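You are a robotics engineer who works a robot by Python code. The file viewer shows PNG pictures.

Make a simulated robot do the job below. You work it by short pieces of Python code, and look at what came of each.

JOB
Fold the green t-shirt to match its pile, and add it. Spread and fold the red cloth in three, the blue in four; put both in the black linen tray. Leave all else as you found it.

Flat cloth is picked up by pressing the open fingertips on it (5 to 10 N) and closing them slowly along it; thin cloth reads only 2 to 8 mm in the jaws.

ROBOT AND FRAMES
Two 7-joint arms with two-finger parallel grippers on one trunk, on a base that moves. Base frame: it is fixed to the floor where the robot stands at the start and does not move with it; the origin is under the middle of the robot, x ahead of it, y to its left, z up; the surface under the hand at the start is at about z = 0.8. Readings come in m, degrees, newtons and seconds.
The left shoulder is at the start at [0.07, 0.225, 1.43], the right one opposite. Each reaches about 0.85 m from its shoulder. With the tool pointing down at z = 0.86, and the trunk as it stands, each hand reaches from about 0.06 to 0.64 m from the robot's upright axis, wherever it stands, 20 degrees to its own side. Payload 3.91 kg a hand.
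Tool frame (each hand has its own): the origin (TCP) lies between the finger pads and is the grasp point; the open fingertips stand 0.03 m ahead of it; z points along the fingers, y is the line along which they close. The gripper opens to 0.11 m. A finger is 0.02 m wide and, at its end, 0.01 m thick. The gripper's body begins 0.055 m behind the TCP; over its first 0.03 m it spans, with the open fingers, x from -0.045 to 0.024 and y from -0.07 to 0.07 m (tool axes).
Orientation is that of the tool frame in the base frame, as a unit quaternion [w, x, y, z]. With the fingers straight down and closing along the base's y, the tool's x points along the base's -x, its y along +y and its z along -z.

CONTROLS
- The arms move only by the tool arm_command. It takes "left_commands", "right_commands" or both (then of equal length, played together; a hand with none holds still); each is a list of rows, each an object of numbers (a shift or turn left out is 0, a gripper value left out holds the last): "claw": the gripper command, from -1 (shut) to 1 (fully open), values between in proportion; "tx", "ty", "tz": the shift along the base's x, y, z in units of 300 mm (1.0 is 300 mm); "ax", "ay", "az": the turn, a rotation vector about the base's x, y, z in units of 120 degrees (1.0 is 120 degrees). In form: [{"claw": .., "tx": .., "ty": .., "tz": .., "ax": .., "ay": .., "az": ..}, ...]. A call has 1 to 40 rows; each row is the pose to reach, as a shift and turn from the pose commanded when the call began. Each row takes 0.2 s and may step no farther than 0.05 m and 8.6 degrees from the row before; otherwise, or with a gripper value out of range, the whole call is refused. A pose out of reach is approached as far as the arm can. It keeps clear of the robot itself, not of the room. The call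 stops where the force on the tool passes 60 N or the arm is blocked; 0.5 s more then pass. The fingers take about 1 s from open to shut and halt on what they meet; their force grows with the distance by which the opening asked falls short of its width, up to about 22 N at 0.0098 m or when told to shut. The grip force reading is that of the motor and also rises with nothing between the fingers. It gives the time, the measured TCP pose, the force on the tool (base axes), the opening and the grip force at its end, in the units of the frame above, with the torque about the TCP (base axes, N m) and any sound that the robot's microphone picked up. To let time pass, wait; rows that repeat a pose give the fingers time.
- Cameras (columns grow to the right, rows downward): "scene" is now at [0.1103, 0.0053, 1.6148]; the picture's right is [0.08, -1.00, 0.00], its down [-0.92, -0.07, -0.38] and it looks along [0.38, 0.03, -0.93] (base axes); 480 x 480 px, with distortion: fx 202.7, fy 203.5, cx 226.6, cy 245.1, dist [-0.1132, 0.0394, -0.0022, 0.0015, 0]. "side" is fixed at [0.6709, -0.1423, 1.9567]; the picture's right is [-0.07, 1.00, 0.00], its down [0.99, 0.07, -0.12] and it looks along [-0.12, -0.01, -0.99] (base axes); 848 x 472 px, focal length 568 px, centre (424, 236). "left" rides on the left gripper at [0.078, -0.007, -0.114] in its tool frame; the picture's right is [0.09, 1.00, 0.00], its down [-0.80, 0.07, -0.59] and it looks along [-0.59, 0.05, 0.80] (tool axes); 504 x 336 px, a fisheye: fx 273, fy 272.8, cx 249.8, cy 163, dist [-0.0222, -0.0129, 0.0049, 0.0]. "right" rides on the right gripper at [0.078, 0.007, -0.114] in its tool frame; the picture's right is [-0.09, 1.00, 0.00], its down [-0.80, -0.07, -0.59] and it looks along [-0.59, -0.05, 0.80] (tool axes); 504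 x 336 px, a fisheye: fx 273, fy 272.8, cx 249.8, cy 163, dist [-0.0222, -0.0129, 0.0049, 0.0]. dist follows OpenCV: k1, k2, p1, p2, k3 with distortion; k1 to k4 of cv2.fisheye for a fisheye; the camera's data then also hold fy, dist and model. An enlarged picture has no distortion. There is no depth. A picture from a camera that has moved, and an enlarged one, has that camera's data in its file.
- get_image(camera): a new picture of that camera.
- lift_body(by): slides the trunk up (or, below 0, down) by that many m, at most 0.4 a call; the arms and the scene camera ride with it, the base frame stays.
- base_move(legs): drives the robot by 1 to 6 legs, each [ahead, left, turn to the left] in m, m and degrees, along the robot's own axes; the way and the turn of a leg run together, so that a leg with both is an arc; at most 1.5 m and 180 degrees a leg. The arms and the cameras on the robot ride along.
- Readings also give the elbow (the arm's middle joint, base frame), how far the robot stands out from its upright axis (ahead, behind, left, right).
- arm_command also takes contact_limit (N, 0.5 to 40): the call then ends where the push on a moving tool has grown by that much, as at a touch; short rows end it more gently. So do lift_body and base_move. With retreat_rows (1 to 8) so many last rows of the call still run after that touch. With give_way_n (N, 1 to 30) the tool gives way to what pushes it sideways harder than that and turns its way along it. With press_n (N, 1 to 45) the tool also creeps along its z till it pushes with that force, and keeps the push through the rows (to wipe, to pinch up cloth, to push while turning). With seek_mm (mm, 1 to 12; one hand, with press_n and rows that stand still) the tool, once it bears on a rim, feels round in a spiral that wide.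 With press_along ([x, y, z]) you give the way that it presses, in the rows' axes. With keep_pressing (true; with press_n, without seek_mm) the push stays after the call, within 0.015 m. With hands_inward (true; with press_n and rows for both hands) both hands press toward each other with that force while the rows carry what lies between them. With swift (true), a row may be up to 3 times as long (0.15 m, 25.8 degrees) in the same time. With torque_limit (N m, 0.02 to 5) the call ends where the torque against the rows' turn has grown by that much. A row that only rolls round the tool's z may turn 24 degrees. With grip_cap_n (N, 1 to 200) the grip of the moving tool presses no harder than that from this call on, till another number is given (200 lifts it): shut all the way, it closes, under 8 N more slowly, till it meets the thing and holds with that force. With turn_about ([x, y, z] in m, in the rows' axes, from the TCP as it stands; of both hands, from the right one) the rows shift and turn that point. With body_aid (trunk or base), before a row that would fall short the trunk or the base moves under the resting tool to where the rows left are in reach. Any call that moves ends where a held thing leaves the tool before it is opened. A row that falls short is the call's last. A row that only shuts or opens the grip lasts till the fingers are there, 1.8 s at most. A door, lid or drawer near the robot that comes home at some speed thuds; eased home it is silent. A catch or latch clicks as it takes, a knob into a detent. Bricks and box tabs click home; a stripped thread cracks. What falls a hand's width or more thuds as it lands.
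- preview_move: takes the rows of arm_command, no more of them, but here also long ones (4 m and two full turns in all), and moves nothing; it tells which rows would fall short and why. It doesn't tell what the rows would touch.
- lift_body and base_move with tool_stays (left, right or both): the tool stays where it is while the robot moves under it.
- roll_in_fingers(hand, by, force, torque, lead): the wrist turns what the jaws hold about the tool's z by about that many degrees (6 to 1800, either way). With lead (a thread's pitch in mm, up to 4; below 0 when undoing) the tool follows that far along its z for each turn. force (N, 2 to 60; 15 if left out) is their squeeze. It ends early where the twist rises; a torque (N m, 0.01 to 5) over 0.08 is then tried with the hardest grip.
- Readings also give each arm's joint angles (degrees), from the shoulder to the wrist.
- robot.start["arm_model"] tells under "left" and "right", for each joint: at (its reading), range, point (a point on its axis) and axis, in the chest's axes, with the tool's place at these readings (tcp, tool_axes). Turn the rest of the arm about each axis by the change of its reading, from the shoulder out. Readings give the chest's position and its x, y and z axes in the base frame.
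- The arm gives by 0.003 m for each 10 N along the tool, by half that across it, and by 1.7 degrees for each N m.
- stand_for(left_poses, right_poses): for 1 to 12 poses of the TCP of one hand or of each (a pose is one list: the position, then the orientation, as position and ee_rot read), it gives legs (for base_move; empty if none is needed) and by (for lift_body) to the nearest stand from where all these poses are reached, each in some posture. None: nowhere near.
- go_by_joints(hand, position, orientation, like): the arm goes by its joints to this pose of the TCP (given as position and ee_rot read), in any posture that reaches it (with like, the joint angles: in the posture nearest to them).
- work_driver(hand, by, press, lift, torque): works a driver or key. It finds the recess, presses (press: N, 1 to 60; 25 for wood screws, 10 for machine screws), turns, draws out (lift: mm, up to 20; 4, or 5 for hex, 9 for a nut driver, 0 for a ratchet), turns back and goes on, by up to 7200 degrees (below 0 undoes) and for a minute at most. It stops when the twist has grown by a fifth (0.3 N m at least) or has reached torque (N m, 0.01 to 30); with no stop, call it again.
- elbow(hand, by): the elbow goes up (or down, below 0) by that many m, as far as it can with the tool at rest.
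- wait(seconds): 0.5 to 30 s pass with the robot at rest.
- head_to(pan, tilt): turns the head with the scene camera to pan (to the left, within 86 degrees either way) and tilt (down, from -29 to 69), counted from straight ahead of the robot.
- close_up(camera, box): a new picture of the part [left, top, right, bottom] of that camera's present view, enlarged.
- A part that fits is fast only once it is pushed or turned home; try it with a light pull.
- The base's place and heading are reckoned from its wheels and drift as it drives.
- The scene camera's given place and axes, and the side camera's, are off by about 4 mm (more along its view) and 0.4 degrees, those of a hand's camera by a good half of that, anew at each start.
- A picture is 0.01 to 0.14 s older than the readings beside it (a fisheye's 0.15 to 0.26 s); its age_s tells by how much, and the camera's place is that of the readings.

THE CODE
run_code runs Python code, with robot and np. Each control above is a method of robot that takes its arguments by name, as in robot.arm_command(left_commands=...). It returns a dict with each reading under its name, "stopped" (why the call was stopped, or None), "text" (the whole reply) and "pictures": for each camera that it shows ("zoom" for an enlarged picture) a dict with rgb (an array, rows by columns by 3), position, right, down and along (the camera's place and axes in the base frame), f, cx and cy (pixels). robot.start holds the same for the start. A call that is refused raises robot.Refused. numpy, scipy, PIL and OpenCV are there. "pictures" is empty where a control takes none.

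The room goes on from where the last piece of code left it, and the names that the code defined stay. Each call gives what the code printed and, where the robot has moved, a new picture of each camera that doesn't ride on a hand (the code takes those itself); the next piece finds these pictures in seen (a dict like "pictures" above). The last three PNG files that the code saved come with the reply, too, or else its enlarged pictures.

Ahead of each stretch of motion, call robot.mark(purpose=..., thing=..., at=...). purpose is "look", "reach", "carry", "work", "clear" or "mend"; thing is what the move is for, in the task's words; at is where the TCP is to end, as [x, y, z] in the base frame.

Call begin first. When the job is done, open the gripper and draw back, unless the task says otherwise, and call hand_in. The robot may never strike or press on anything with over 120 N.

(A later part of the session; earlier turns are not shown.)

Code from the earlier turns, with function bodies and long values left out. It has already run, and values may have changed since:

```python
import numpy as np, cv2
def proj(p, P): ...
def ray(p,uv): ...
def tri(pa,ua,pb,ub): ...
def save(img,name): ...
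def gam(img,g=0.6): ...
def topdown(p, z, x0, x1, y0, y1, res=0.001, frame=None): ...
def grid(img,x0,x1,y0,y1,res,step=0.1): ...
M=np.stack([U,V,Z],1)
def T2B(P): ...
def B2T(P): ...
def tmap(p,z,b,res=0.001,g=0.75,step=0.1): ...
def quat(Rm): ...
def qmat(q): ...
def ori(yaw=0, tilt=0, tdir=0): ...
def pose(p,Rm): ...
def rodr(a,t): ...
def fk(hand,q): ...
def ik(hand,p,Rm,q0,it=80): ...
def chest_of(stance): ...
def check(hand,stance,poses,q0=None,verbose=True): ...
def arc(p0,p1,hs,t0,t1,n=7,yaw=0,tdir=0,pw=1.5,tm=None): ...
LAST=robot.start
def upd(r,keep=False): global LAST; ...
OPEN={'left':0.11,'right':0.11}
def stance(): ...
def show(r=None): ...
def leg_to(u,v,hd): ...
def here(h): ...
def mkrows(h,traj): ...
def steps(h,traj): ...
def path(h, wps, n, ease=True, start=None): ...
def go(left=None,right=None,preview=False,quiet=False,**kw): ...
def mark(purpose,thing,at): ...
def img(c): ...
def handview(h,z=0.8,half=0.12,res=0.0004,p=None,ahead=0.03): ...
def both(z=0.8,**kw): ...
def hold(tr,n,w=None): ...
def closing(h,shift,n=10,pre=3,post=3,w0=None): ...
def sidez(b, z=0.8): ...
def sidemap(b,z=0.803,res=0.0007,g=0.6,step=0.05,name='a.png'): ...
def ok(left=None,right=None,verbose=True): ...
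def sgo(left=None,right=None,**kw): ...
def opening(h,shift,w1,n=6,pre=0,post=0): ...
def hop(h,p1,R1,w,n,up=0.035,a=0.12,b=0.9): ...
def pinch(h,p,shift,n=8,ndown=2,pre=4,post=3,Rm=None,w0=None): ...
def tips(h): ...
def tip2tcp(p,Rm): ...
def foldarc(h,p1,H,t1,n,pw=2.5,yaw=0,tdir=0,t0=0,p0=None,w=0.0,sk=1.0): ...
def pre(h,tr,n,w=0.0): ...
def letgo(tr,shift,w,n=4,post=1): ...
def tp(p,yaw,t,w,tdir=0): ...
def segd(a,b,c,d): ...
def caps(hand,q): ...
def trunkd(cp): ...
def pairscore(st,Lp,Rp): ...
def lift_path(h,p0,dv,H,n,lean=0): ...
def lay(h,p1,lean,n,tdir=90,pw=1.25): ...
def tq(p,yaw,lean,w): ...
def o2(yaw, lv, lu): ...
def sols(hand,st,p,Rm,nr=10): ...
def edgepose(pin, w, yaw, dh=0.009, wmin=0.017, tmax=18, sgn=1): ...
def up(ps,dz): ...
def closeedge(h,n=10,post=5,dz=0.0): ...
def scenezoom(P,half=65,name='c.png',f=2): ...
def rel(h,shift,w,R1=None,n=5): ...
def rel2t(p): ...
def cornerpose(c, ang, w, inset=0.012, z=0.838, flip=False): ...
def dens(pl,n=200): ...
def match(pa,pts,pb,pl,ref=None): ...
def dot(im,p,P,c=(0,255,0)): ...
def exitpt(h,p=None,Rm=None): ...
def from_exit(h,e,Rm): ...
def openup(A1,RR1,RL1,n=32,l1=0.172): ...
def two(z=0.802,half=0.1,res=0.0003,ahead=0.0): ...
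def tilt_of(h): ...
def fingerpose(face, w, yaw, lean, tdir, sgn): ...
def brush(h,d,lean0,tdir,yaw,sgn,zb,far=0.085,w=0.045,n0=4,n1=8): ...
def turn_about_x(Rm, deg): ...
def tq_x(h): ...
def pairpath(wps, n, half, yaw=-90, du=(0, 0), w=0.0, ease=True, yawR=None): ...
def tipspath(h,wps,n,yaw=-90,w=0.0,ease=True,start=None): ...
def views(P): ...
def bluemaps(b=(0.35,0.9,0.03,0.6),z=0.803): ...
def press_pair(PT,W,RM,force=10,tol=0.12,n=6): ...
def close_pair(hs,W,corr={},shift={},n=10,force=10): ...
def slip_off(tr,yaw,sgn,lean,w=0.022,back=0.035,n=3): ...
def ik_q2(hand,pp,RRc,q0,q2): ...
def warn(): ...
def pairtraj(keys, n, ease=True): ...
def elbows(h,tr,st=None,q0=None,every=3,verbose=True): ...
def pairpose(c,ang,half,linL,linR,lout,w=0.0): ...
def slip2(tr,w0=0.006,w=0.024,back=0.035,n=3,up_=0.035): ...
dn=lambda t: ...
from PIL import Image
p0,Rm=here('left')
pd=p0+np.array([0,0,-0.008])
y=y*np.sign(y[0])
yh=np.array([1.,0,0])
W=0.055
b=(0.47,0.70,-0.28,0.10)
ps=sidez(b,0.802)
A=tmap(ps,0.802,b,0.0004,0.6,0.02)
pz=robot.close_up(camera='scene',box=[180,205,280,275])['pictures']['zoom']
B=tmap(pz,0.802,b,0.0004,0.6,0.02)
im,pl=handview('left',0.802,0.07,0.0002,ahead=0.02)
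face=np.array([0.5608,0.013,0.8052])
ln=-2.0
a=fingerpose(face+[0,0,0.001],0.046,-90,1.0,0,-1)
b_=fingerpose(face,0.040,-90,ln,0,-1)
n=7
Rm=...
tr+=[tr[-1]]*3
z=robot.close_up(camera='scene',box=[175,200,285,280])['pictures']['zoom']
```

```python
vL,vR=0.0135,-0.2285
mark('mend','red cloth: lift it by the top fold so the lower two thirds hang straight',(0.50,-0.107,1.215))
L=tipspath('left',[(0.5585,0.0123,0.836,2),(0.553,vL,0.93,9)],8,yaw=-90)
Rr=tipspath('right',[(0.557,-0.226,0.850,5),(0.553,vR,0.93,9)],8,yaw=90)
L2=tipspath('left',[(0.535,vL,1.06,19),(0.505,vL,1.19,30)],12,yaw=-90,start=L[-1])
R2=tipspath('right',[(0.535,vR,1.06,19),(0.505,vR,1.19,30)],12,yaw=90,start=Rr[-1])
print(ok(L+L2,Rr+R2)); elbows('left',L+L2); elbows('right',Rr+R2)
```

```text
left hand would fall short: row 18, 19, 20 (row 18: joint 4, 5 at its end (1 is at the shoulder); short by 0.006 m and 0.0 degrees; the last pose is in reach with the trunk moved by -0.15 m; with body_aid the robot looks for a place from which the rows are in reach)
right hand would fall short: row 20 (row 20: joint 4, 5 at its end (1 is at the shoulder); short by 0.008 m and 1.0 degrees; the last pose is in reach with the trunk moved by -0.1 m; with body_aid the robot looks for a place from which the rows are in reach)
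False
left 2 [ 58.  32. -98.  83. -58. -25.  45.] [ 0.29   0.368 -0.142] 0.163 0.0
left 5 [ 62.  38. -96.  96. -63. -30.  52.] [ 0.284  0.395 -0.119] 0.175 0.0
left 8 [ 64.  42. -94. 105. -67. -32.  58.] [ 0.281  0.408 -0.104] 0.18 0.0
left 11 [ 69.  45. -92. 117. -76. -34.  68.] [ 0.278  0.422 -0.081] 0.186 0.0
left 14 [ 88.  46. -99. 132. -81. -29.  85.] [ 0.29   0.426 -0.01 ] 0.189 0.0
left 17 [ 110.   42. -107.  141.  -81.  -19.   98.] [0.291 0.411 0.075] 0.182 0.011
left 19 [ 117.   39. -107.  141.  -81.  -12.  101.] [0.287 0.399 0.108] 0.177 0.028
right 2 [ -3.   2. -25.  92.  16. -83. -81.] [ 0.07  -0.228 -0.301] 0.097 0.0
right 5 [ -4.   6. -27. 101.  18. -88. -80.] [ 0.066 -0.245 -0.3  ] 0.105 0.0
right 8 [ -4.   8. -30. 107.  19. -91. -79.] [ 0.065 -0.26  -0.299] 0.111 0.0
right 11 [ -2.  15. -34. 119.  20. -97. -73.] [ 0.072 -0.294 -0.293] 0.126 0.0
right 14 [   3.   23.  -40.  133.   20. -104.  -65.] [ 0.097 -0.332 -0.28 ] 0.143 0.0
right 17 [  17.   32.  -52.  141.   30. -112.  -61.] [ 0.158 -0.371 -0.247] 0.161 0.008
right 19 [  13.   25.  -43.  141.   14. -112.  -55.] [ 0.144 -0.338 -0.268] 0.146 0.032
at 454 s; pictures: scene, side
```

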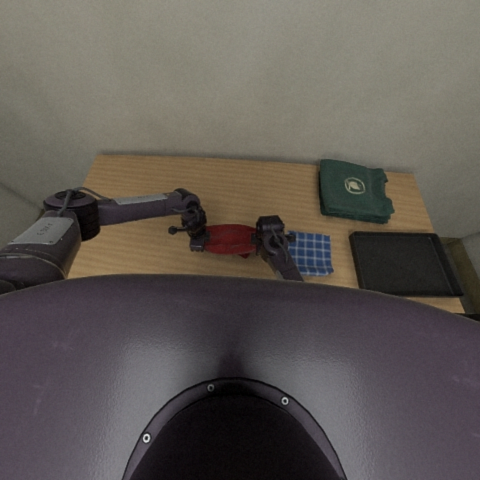

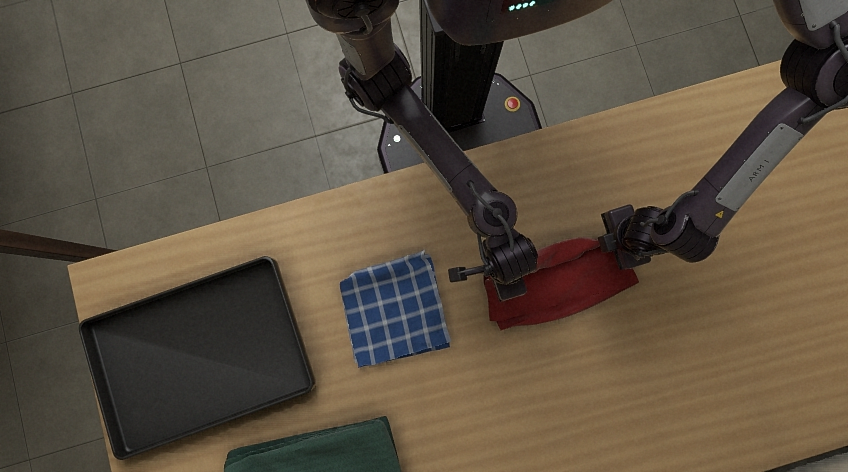

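```python
L=tipspath('left',[(0.5585,0.0123,0.836,2),(0.558,vL,0.95,9)],8,yaw=-90)
Rr=tipspath('right',[(0.557,-0.226,0.850,5),(0.558,vR,0.95,9)],8,yaw=90)
L2=tipspath('left',[(0.56,vL,1.07,17),(0.565,vL,1.19,25)],11,yaw=-90,start=L[-1])
R2=tipspath('right',[(0.56,vR,1.07,17),(0.565,vR,1.19,25)],11,yaw=90,start=Rr[-1])
good=ok(L+L2,Rr+R2); print(good, elbows('left',L+L2,verbose=False),elbows('right',Rr+R2,verbose=False))
if good:
    mark('mend','red cloth: lift it by the top fold so the lower two thirds hang straight',L2[-1][0]*0.5+R2[-1][0]*0.5)
    r=sgo(L,Rr); warn()
    pl=img('left'); pr=img('right')
    a=np.concatenate([gam(pl['rgb']),gam(pr['rgb'])],axis=1)
    Image.fromarray(a).resize((a.shape[1]*3//2,a.shape[0]*3//2),Image.LANCZOS).save('b.png')
    z=robot.close_up(camera='scene',box=[165,180,295,280])['pictures']['zoom']; save(gam(z['rgb'],0.7),'a.png')
print(LAST['text'])
```

```text
True (np.float64(0.1546573951091292), array([ 111.4056,   45.1893, -101.9796,  132.7065,  -80.9869,  -11.5953,
         86.9969])) (np.float64(0.09111129183134481), array([   8.7673,   12.3347,  -29.0163,  135.302 ,    6.1712, -112.    ,
        -64.2475]))
t 456.1 stopped: None stance [ 0.132 -0.128 -0.131  1.415]
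  left [0.5537 0.0146 0.9783] z [ 0.15  0.   -0.99] y [ 0.99 -0.    0.15] open 0.0042 gf 21.7 F [ 1.4 -1.5 -0.9] q [ 65  41 -94 105 -70 -31  59] el [0.42 0.28 1.31]
  right [ 0.5539 -0.2282  0.9791] z [ 0.15  0.   -0.99] y [-0.99  0.01 -0.15] open 0.0112 gf 22.4 F [ 0.  -0.5 -0.4] q [ -4   8 -28 109  17 -93 -78] el [ 0.2  -0.38  1.12]
left joints allow a turn about the tool's z of: [250.0, -120.0]
right joints allow a turn about the tool's z of: [70.0, -160.0]
stops so far: 1
time_s: 456.1
left_position: [0.5148, 0.2043, 0.9783]
left_ee_rot: [0.044, 0.571, 0.817, 0.064]
left_ft_force: [1.8, -0.9, -0.9]
left_ft_torque: [0.0, 0.24, -0.01]
left_opening: 0.0042
left_gripper_force: 21.7
left_joint angles: [65.0, 41.2, -93.7, 105.2, -69.9, -31.2, 59.4]
left_elbow: [0.3, 0.409, 1.313]
right_position: [0.5986, -0.0236, 0.9791]
right_ee_rot: [-0.064, 0.816, -0.573, 0.042]
right_ft_force: [0.2, -0.5, -0.4]
right_ft_torque: [-0.09, 0.03, 0.0]
right_opening: 0.0112
right_gripper_force: 22.4
right_joint angles: [-4.1, 7.9, -27.9, 108.7, 16.7, -93.4, -77.6]
right_elbow: [0.321, -0.29, 1.116]
left joints allow a turn about the tool's z of: [250.0, -120.0]
right joints allow a turn about the tool's z of: [70.0, -160.0]
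trunk travel left (down, up): [-0.911, 0.029]
robot x, y, heading: [0.1677, -0.0747, 20.0]
stands out: [0.47, 0.26, 0.47, 0.32]
chest position: [0.1746, -0.0689, 1.4146]
chest axes: [[0.9399, 0.3415, -0.0032], [-0.3415, 0.9399, -0.0006], [0.0028, 0.0017, 1.0]]
head pan, tilt: [4.4, 67.6]
stops so far: 1
at 457 s; pictures: scene, side, b.png, a.png
```

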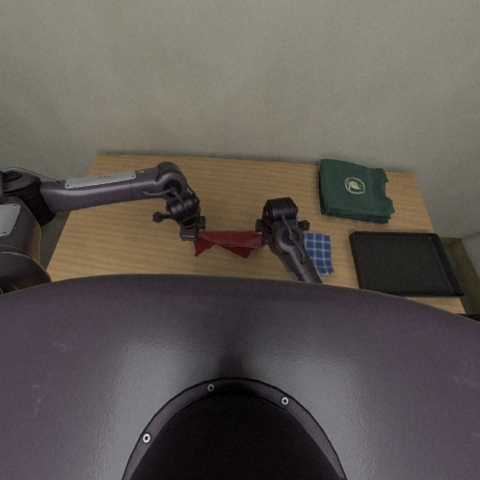

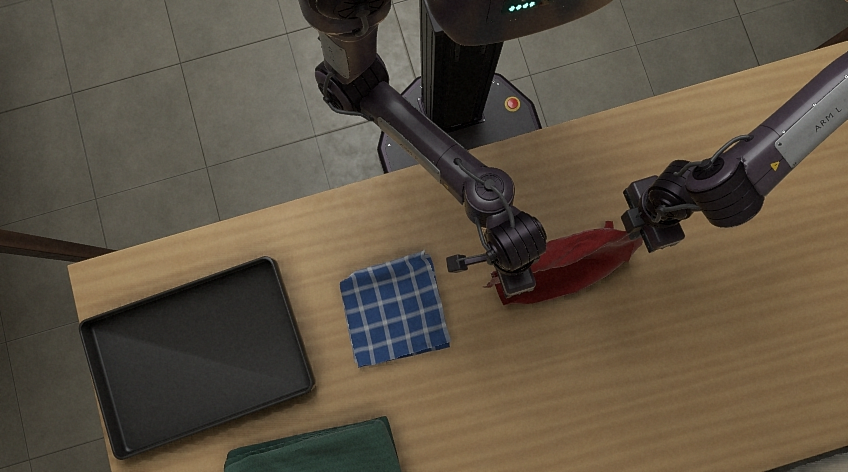

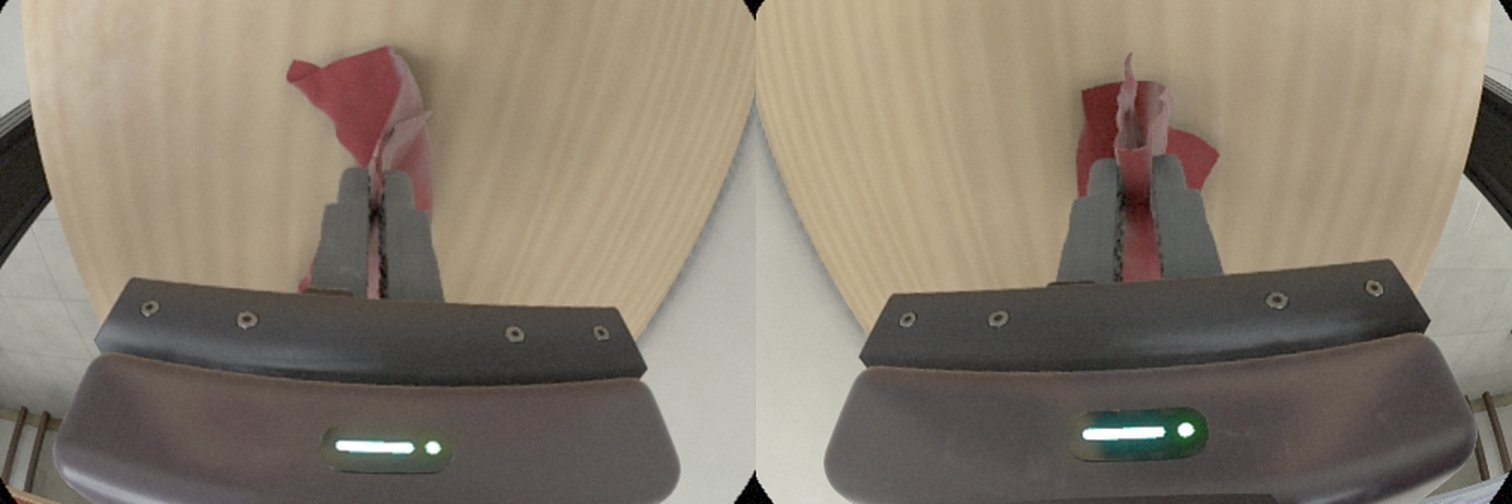

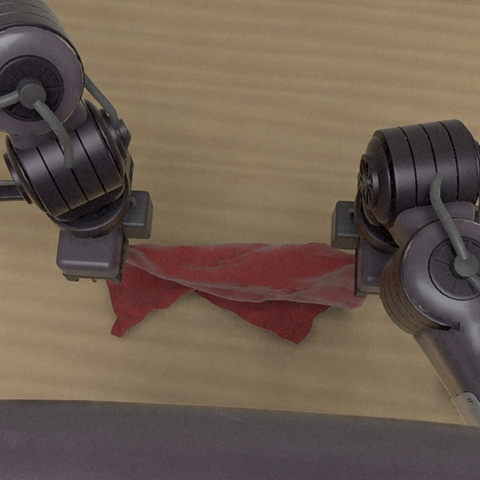

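```python
r=sgo(L2,R2); warn()
pl=img('left'); pr=img('right')
a=np.concatenate([gam(pl['rgb']),gam(pr['rgb'])],axis=1)
Image.fromarray(a).resize((a.shape[1]*3//2,a.shape[0]*3//2),Image.LANCZOS).save('b.png')
z=robot.close_up(camera='scene',box=[135,130,325,290])['pictures']['zoom']; save(gam(z['rgb'],0.7),'a.png')
z=robot.close_up(camera='side',box=[440,130,760,360])['pictures']['zoom']; save(gam(z['rgb'],0.7),'c.png')
```

```text
right hand would fall short: row 10, 11 (row 10: joint 6 at its end (1 is at the shoulder); short by 0.017 m and 1.0 degrees; another posture of the arm reaches the last pose; with body_aid the robot looks for a place from which the rows are in reach)
Traceback (most recent call last):
  File "code181", line 1, in <module>
    r=sgo(L2,R2); warn()
  File "code21", line 17, in sgo
    if not ok(left,right): raise RuntimeError('preview not clean')
                           ^^^^^^^^^^^^^^^^^^^^^^^^^^^^^^^^^^^^^^^
RuntimeError: preview not clean
at 457 s; pictures: scene, side
```

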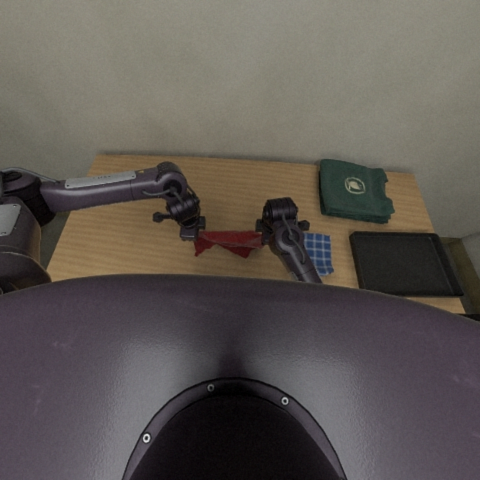

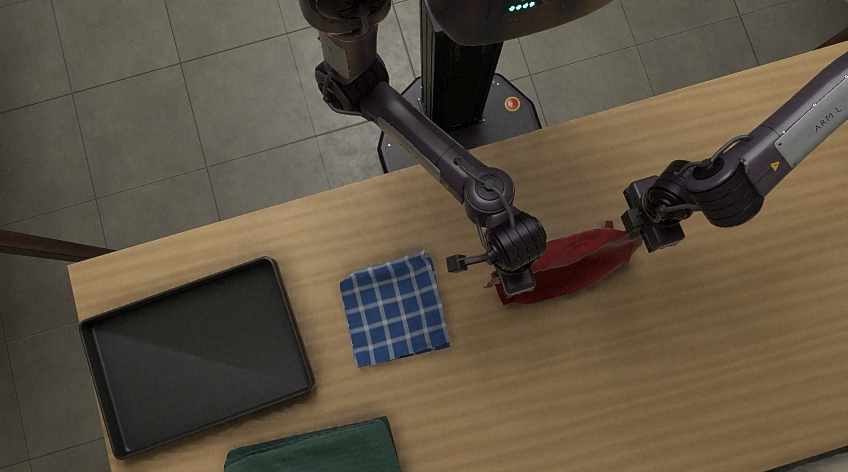

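```python
for (u,ln,lm,dv) in [(0.57,32,21,0),(0.575,36,23,0),(0.57,32,21,-0.04),(0.58,40,25,0)]:
    L2=tipspath('left',[(0.563,vL+dv/3,1.07,lm),(u,vL+dv,1.19,ln)],11,yaw=-90)
    R2=tipspath('right',[(0.563,vR+dv/3,1.07,lm),(u,vR+dv,1.19,ln)],11,yaw=90)
    print(u,ln,dv,ok(L2,R2),elbows('left',L2,verbose=False),elbows('right',R2,verbose=False))
```

```text
0.57 32 0 True (np.float64(0.18101512802183176), array([ 110.8361,   45.1503, -103.1368,  136.3189,  -80.9891,  -20.5349,
         90.5787])) (np.float64(0.11150600922545928), array([  15.1369,   20.2108,  -37.0101,  136.6037,   14.2605, -111.6313,
        -62.2233]))
0.575 36 0 True (np.float64(0.18115918786623994), array([ 110.1599,   44.8376, -104.1555,  137.6155,  -81.    ,  -26.1497,
         92.252 ])) (np.float64(0.11180762219611493), array([  15.1747,   24.145 ,  -39.2538,  137.6917,   14.408 , -106.9903,
        -59.0378]))
0.57 32 -0.04 True (np.float64(0.1696911959008762), array([ 112.4715,   34.4416, -104.0876,  133.0216,  -81.    ,  -18.9074,
         98.2037])) (np.float64(0.111546363655191), array([   8.4495,   20.2315,  -27.9279,  139.5464,   15.9451, -110.068 ,
        -71.5289]))
0.58 40 0 True (np.float64(0.18129790444900162), array([ 109.593 ,   44.1591, -105.6485,  138.6514,  -81.    ,  -31.9556,
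         94.1066])) (np.float64(0.1121747487433419), array([  15.9414,   28.6452,  -42.0759,  138.5619,   14.5357, -102.3213,
        -55.0537]))
at 457 s; pictures: scene, side
```

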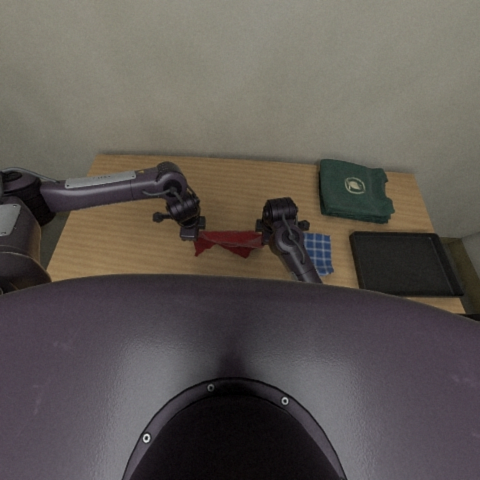

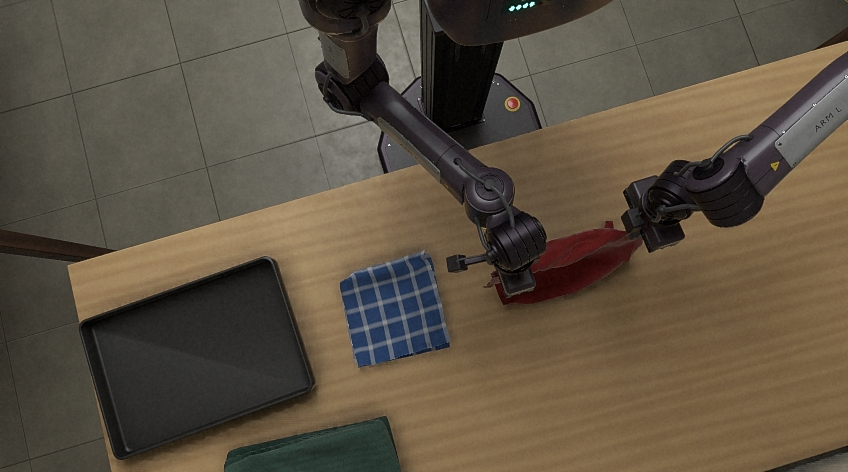

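```python
u,ln,lm,dv=0.58,35,22,-0.03
L2=tipspath('left',[(0.565,vL+dv/3,1.07,lm),(u,vL+dv,1.19,ln)],11,yaw=-90)
R2=tipspath('right',[(0.565,vR+dv/3,1.07,lm),(u,vR+dv,1.19,ln)],11,yaw=90)
mark('mend','red cloth: lift it by the top fold so the lower two thirds hang straight',L2[-1][0]*0.5+R2[-1][0]*0.5)
r=sgo(L2,R2); warn()
pl=img('left'); pr=img('right')
a=np.concatenate([gam(pl['rgb']),gam(pr['rgb'])],axis=1)
Image.fromarray(a).resize((a.shape[1]*3//2,a.shape[0]*3//2),Image.LANCZOS).save('b.png')
z=robot.close_up(camera='scene',box=[135,130,325,290])['pictures']['zoom']; save(gam(z['rgb'],0.7),'a.png'); pzs=z
z=robot.close_up(camera='side',box=[440,130,760,360])['pictures']['zoom']; save(gam(z['rgb'],0.7),'c.png'); pzd=z
```

```text
t 459.9 stopped: None stance [ 0.132 -0.128 -0.131  1.416]
  left [ 0.5635 -0.0164  1.2129] z [ 0.57  0.   -0.82] y [ 0.82 -0.    0.57] open 0.0042 gf 21.1 F [-1.3 -1.5 -1.7] q [ 122   32 -115  136  -73  -20  101] el [0.44 0.24 1.55]
  right [ 0.5625 -0.2584  1.2137] z [ 0.57  0.01 -0.82] y [-0.82  0.   -0.57] open 0.0115 gf 21.8 F [ 1.  -2.4 -1.4] q [   8   24  -31  141   16 -106  -68] el [ 0.26 -0.46  1.14]
left joints allow a turn about the tool's z of: [280.0, -70.0]
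right joints allow a turn about the tool's z of: [20.0, -110.0]
stops so far: 1
at 460 s; pictures: scene, side, b.png, a.png, c.png
```

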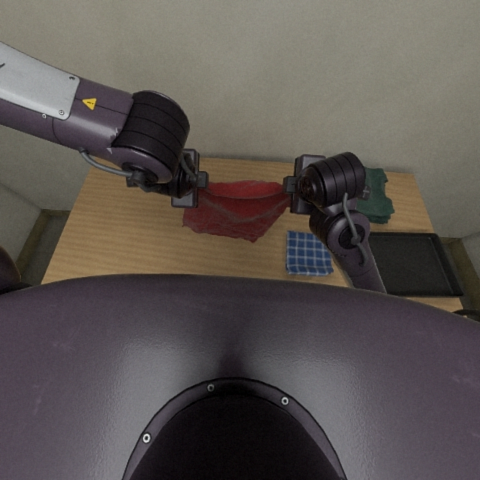

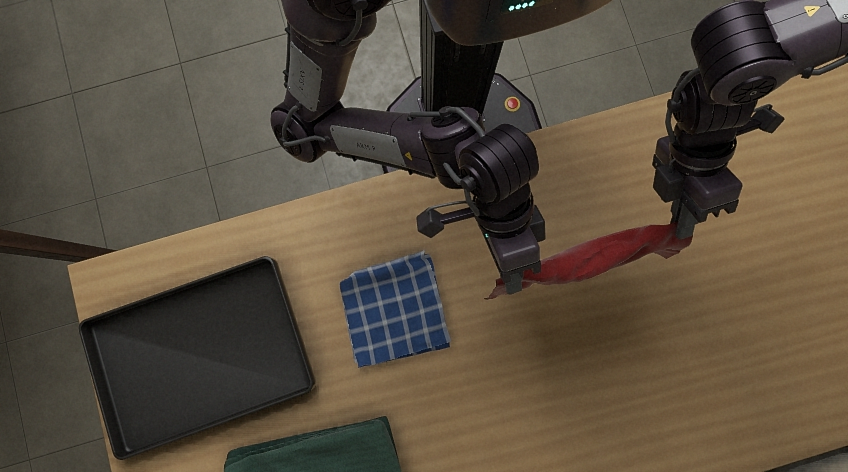

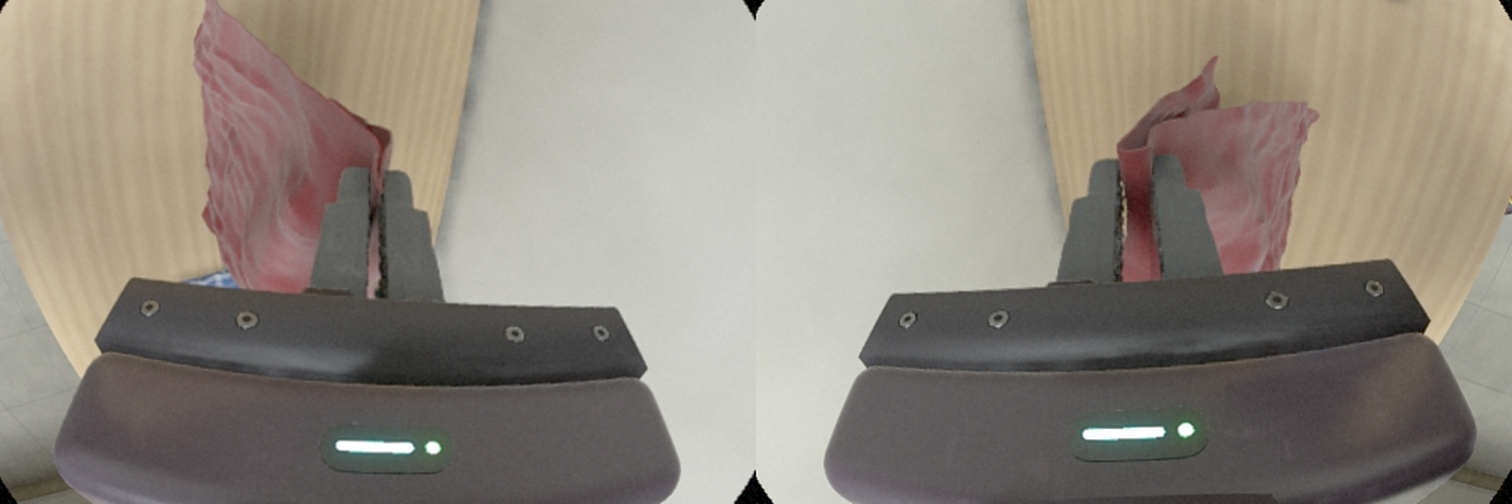

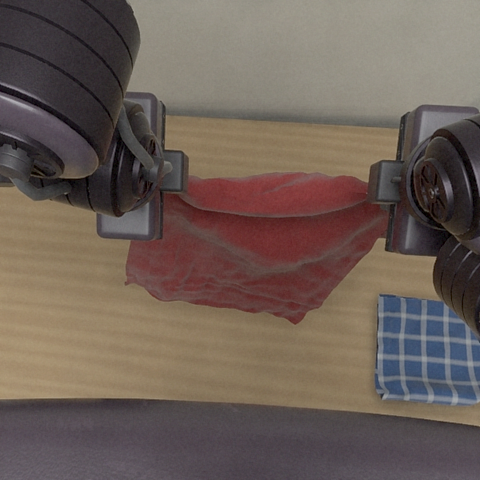

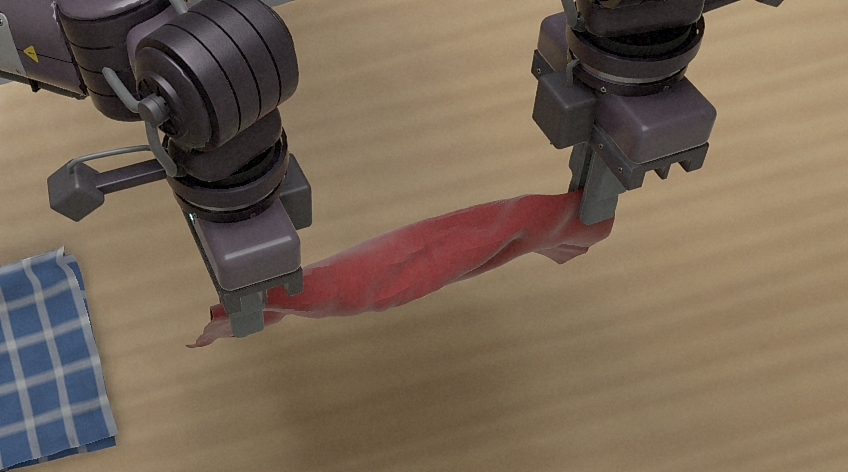

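```python
pl=img('left'); pr=img('right')
z=robot.close_up(camera='scene',box=[170,165,310,260])['pictures']['zoom']; pzs=z
save(np.array(Image.fromarray(gam(z['rgb'],0.6)).resize((960,960),Image.LANCZOS)),'a.png')
save(np.array(Image.fromarray(gam(pl['rgb'],0.6)).resize((1008,672),Image.LANCZOS)),'b.png')
save(np.array(Image.fromarray(gam(pr['rgb'],0.6)).resize((1008,672),Image.LANCZOS)),'c.png')
```

```text
at 460 s; pictures: a.png, b.png, c.png
```

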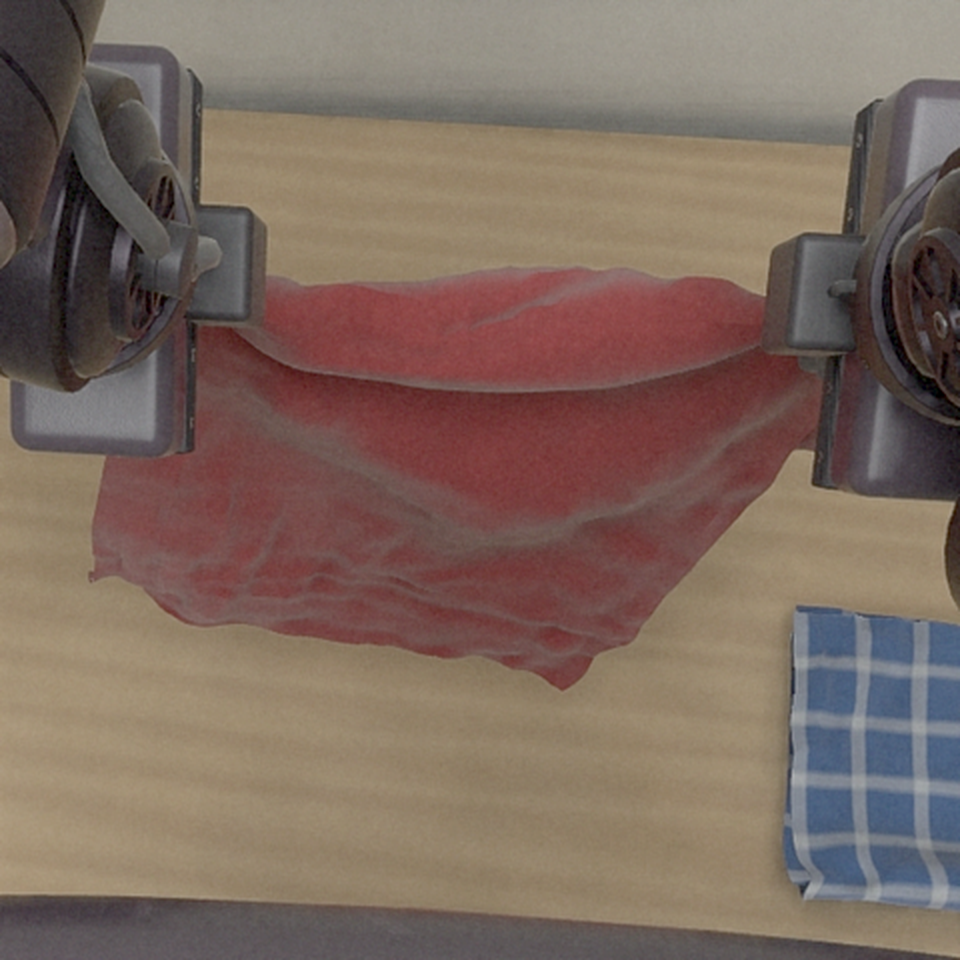

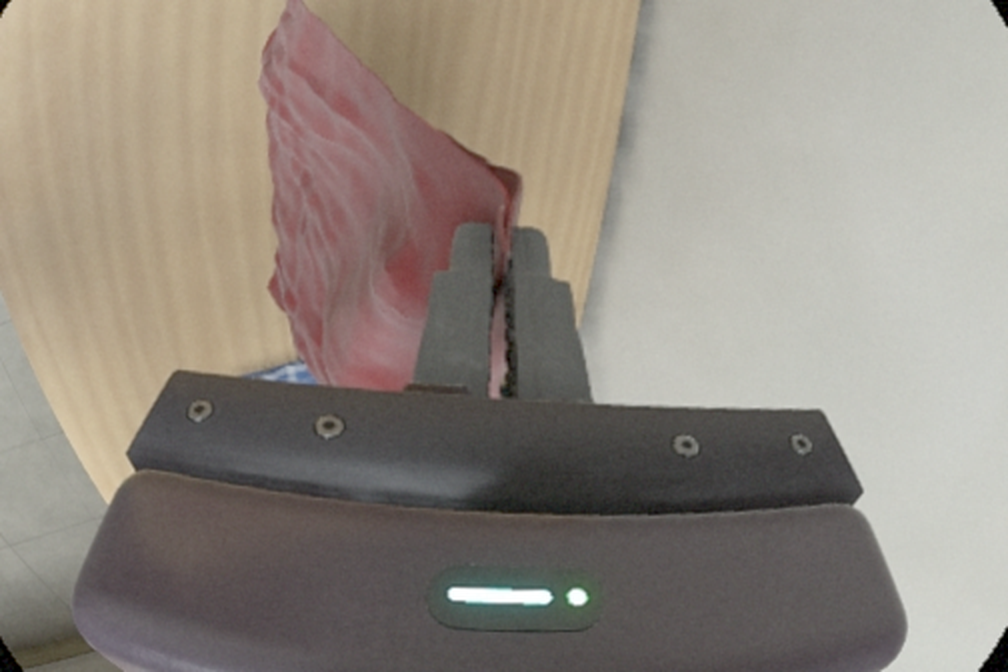

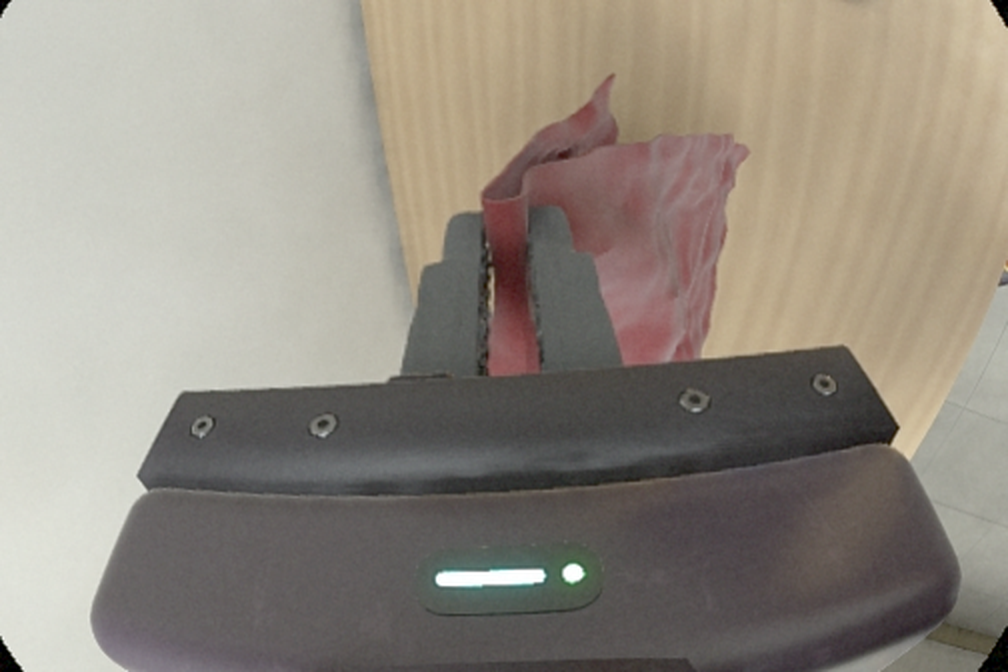

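```python
def T(pa,ua,pb,ub):
    P,e=tri(pa,np.array(ua,float),pb,np.array(ub,float)); return B2T(P).round(4),round(e,4)
print('right corner',T(pzs,(563/2,689/2),pr,(748/2,152/2)),T(pzs,(563/2,689/2),pl,(268/2,288/2)),T(pr,(748/2,152/2),pl,(268/2,288/2)))
print('left corner',T(pzs,(90/2,580/2),pl,(297/2,-3/2)))
print('mid',T(pzs,(190/2,623/2),pl,(260/2,80/2)))
print('flap corner',T(pzd,(188,347),pr,(612/2,74/2)))
print(tips('left'),tips('right'))
```

```text
right corner (array([ 0.5606, -0.2007,  0.8762]), np.float64(0.0022)) (array([ 0.563 , -0.2023,  0.87  ]), np.float64(0.0017)) (array([ 0.5623, -0.1997,  0.8751]), np.float64(0.0012))
left corner (array([0.5786, 0.0581, 0.9532]), np.float64(0.0161))
mid (array([0.5568, 0.0036, 0.9487]), np.float64(0.0105))
flap corner (array([ 0.5997, -0.2779,  1.0567]), np.float64(0.0175))
[ 0.58   -0.0165  1.19  ] [ 0.58   -0.2585  1.19  ]
at 460 s; pictures: none, as the robot has not moved
```

```python
def onplane(p,uv,u0):
    d=M.T@ray(p,np.array(uv,float))[0]; o=B2T(p['position']); return o+d*(u0-o[0])/d[0]
for u0 in (0.54,0.55,0.56,0.57,0.58,0.59):
    P=onplane(pzs,(45,290),u0); print(u0,P.round(3),np.linalg.norm(P-[0.562,-0.2,0.875]).round(3), proj(pl,T2B(P)[None]).round(0), proj(pr,T2B(P)[None]).round(0), proj(pzd,T2B(P)[None]).round(0))
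def vmap(p,u0,v0,v1,z0,z1,res=0.0007):
    V,Z=np.meshgrid(np.arange(v1,v0,-res),np.arange(z1,z0,-res))
    P=np.stack([np.full_like(V,u0),V,Z],-1).reshape(-1,3); uv=proj(p,P@M.T).reshape(V.shape+(2,)).astype(np.float32)
    im=gam(cv2.remap(p['rgb'],uv[...,0],uv[...,1],cv2.INTER_LINEAR),0.6).copy()
    for v in np.arange(np.ceil(v0/0.05)*0.05,v1,0.05):
        x=int((v1-v)/res); cv2.line(im,(x,0),(x,im.shape[0]),(200,200,0),1); cv2.putText(im,'%.2f'%v,(x+2,12),0,0.4,(255,255,255))
    for z in np.arange(np.ceil(z0/0.05)*0.05,z1,0.05):
        y=int((z1-z)/res); cv2.line(im,(0,y),(im.shape[1],y),(200,200,0),1); cv2.putText(im,'%.2f'%z,(2,y-2),0,0.4,(255,255,255))
    return im
save(vmap(pzs,0.57,-0.35,0.15,0.8,1.25,0.0006),'a.png')
```

```text
0.54 [0.54  0.044 1.016] 0.283 [[121.  11.]] [[343. 244.]] [[529. 170.]]
0.55 [0.55  0.05  0.996] 0.278 [[127.   4.]] [[341. 235.]] [[530. 184.]]
0.56 [0.56  0.056 0.976] 0.275 [[133.  -1.]] [[340. 228.]] [[531. 197.]]
0.57 [0.57  0.062 0.956] 0.274 [[137.  -7.]] [[338. 221.]] [[531. 209.]]
0.58 [0.58  0.067 0.936] 0.275 [[141. -11.]] [[337. 214.]] [[532. 221.]]
0.59 [0.59  0.073 0.916] 0.277 [[145. -15.]] [[336. 208.]] [[533. 232.]]
at 460 s; pictures: a.png
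```

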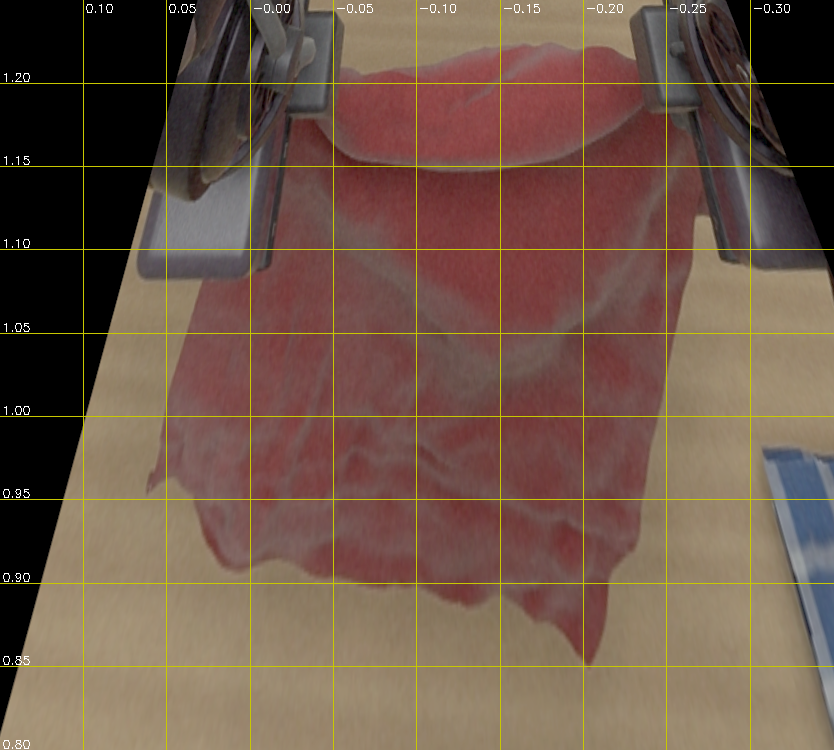

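```python
r=robot.wait(seconds=1.5); upd(r,keep=True)
pl=img('left'); pr=img('right')
pzs=robot.close_up(camera='scene',box=[170,165,310,260])['pictures']['zoom']
save(vmap(pzs,0.57,-0.35,0.15,0.8,1.25,0.0006),'a.png')
a=np.concatenate([gam(pl['rgb']),gam(pr['rgb'])],axis=1)
Image.fromarray(a).resize((a.shape[1]*3//2,a.shape[0]*3//2),Image.LANCZOS).save('b.png')
pzd=robot.close_up(camera='side',box=[480,200,720,320])['pictures']['zoom']; save(gam(pzd['rgb'],0.6),'c.png')
```

```text
at 462 s; pictures: scene, side, a.png, b.png, c.png
```

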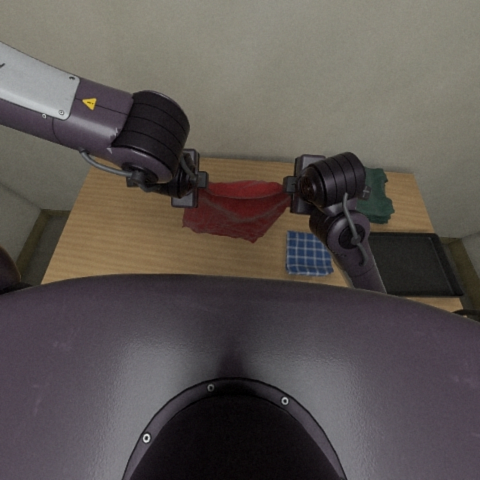

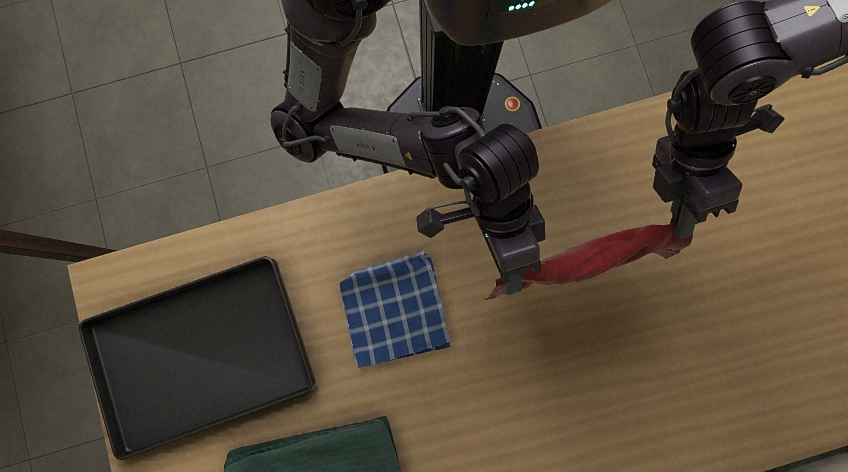

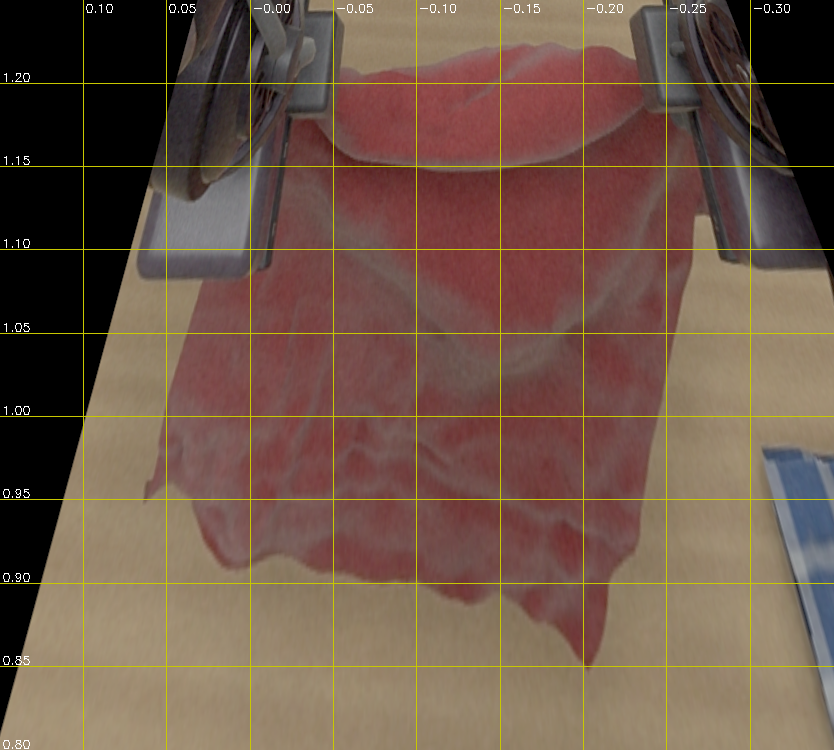

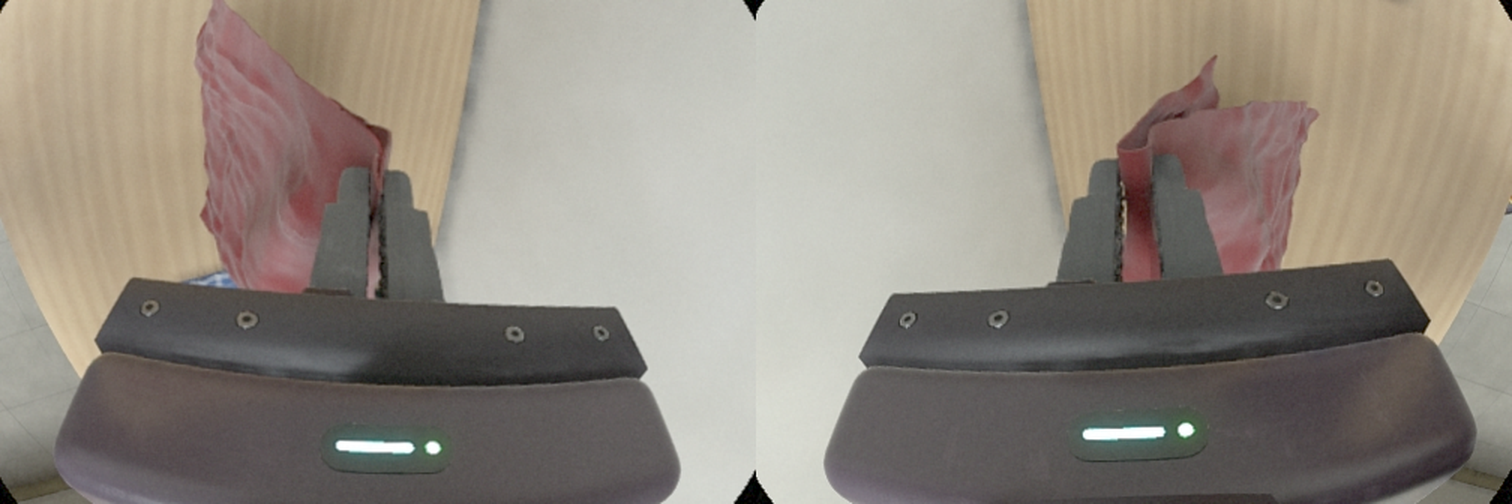

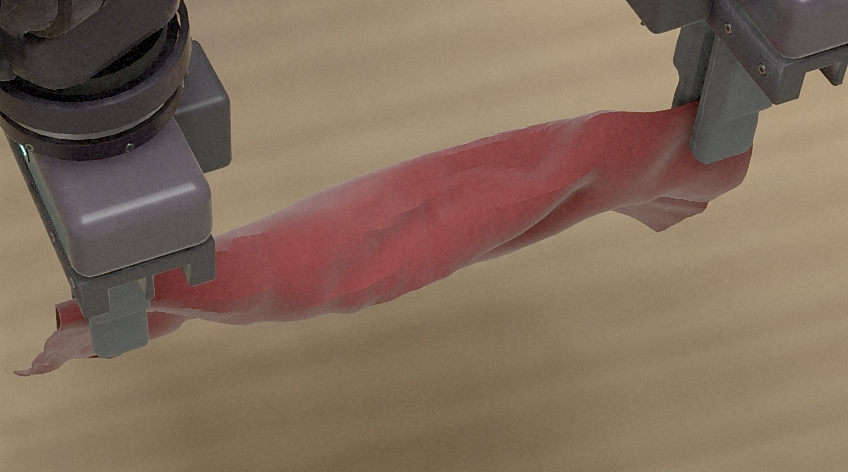

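```python
dv=0.0
def both(keys,n,ease=True,startL=None,startR=None):
    L=tipspath('left',[(u,vL+d,z,ln) for (u,d,z,ln) in keys],n,yaw=-90,ease=ease,start=startL)
    R=tipspath('right',[(u,vR+d,z,ln) for (u,d,z,ln) in keys],n,yaw=90,ease=ease,start=startR)
    return L,R
L1,R1=both([(0.70,-0.01,1.175,36),(0.815,0.0,1.135,38)],9)
L2,R2=both([(0.785,0,1.115,37),(0.70,0,1.04,33),(0.60,0,0.945,31),(0.535,0,0.87,32),(0.50,0,0.826,33)],20,startL=L1[-1],startR=R1[-1])
L3=slip2(L2,w=0.03); R3=slip2(R2,w0=0.011,w=0.035)
L=L1+[L1[-1]]+L3; R=R1+[R1[-1]]+R3
print(len(L),ok(L,R),elbows('left',L,verbose=False),elbows('right',R,verbose=True))
```

```text
right 2 [  17.   15.  -30.  125.   16. -102.  -73.] [ 0.171 -0.293 -0.274] 0.126 0.0
right 5 [ 25.   6. -26. 103.  14. -91. -78.] [ 0.213 -0.247 -0.262] 0.105 0.0
right 8 [ 31.   0. -22.  87.  12. -80. -80.] [ 0.24  -0.22  -0.246] 0.094 0.0
right 11 [ 27.   2. -24.  91.  13. -81. -79.] [ 0.222 -0.228 -0.258] 0.097 0.0
right 14 [ 19.   5. -27.  98.  15. -81. -78.] [ 0.183 -0.245 -0.277] 0.105 0.0
right 17 [  9.  10. -31. 104.  18. -78. -76.] [ 0.134 -0.268 -0.29 ] 0.115 0.0
right 20 [ -0.  16. -36. 107.  22. -72. -73.] [ 0.084 -0.297 -0.291] 0.128 0.0
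right 23 [ -7.  21. -42. 106.  27. -62. -70.] [ 0.047 -0.319 -0.285] 0.138 0.0
right 26 [-12.  22. -46. 102.  30. -52. -68.] [ 0.024 -0.326 -0.28 ] 0.141 0.0
right 29 [-14.  22. -49.  97.  32. -45. -66.] [ 0.012 -0.326 -0.278] 0.141 0.0
right 32 [-13.  22. -48.  98.  31. -47. -66.] [ 0.016 -0.325 -0.279] 0.14 0.0
right 35 [-15.  24. -50. 100.  35. -46. -67.] [ 0.006 -0.331 -0.274] 0.143 0.0
right 38 [-18.  27. -53. 109.  43. -49. -73.] [-0.005 -0.346 -0.265] 0.15 0.0
39 True (np.float64(0.15768508689164637), array([  69.3933,   33.7538, -142.8433,  113.6488,   -0.5148,  -65.6408,
         42.0888])) (np.float64(0.09440147673822757), array([-18.0116,  26.7438, -52.6966, 108.9446,  43.0592, -49.3173,
       -72.6663]))
at 462 s; pictures: scene, side
```

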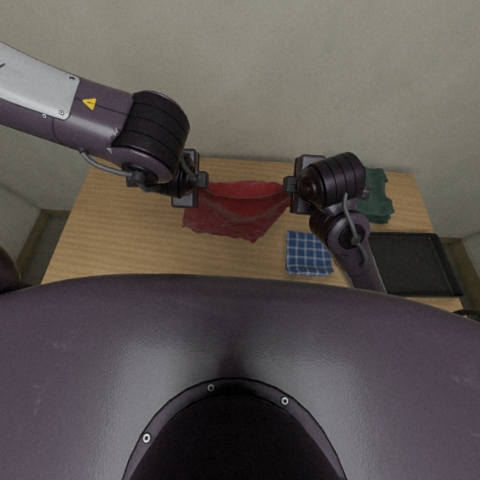

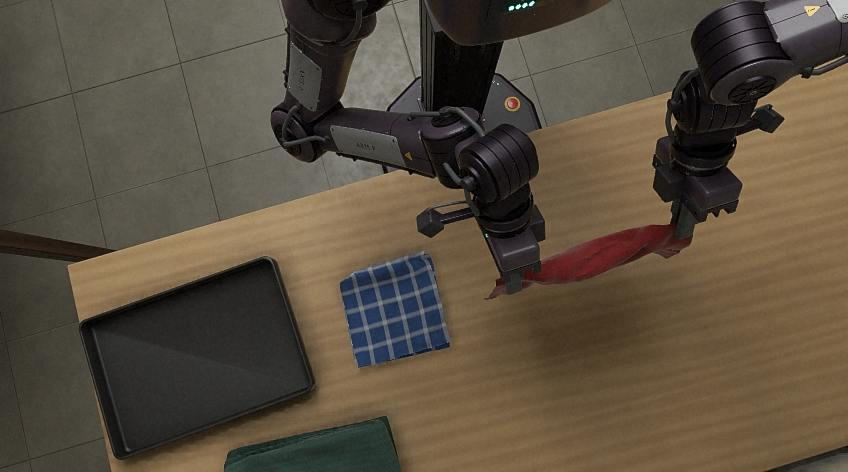

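```python
mark('mend','red cloth: lay it flat on the table to take a square grip',L2[-1][0]*0.5+R2[-1][0]*0.5)
r=sgo(L1+[L1[-1]]+L2,R1+[R1[-1]]+R2); warn()
sidemap((0.40,0.90,-0.36,0.20),name='a.png')
pl=img('left'); pr=img('right')
a=np.concatenate([gam(pl['rgb']),gam(pr['rgb'])],axis=1)
Image.fromarray(a).resize((a.shape[1]*3//2,a.shape[0]*3//2),Image.LANCZOS).save('b.png')
```

```text
t 469.0 stopped: None stance [ 0.132 -0.128 -0.131  1.415]
  left [0.4835 0.0144 0.8502] z [ 0.54  0.   -0.84] y [0.84 0.   0.54] open 0.0042 gf 21.2 F [ 0.8 -2.3  0.7] q [  57   36 -132  102    7  -60   27] el [0.41 0.26 1.27]
  right [ 0.4834 -0.2279  0.8509] z [ 0.54  0.   -0.84] y [-0.84  0.   -0.54] open 0.0115 gf 22.1 F [-0.3 -2.9 -1. ] q [-16  23 -48  99  33 -45 -66] el [ 0.14 -0.45  1.14]
left joints allow a turn about the tool's z of: [230.0, -270.0]
right joints allow a turn about the tool's z of: [100.0, -250.0]
stops so far: 1
at 469 s; pictures: scene, side, a.png, b.png
```

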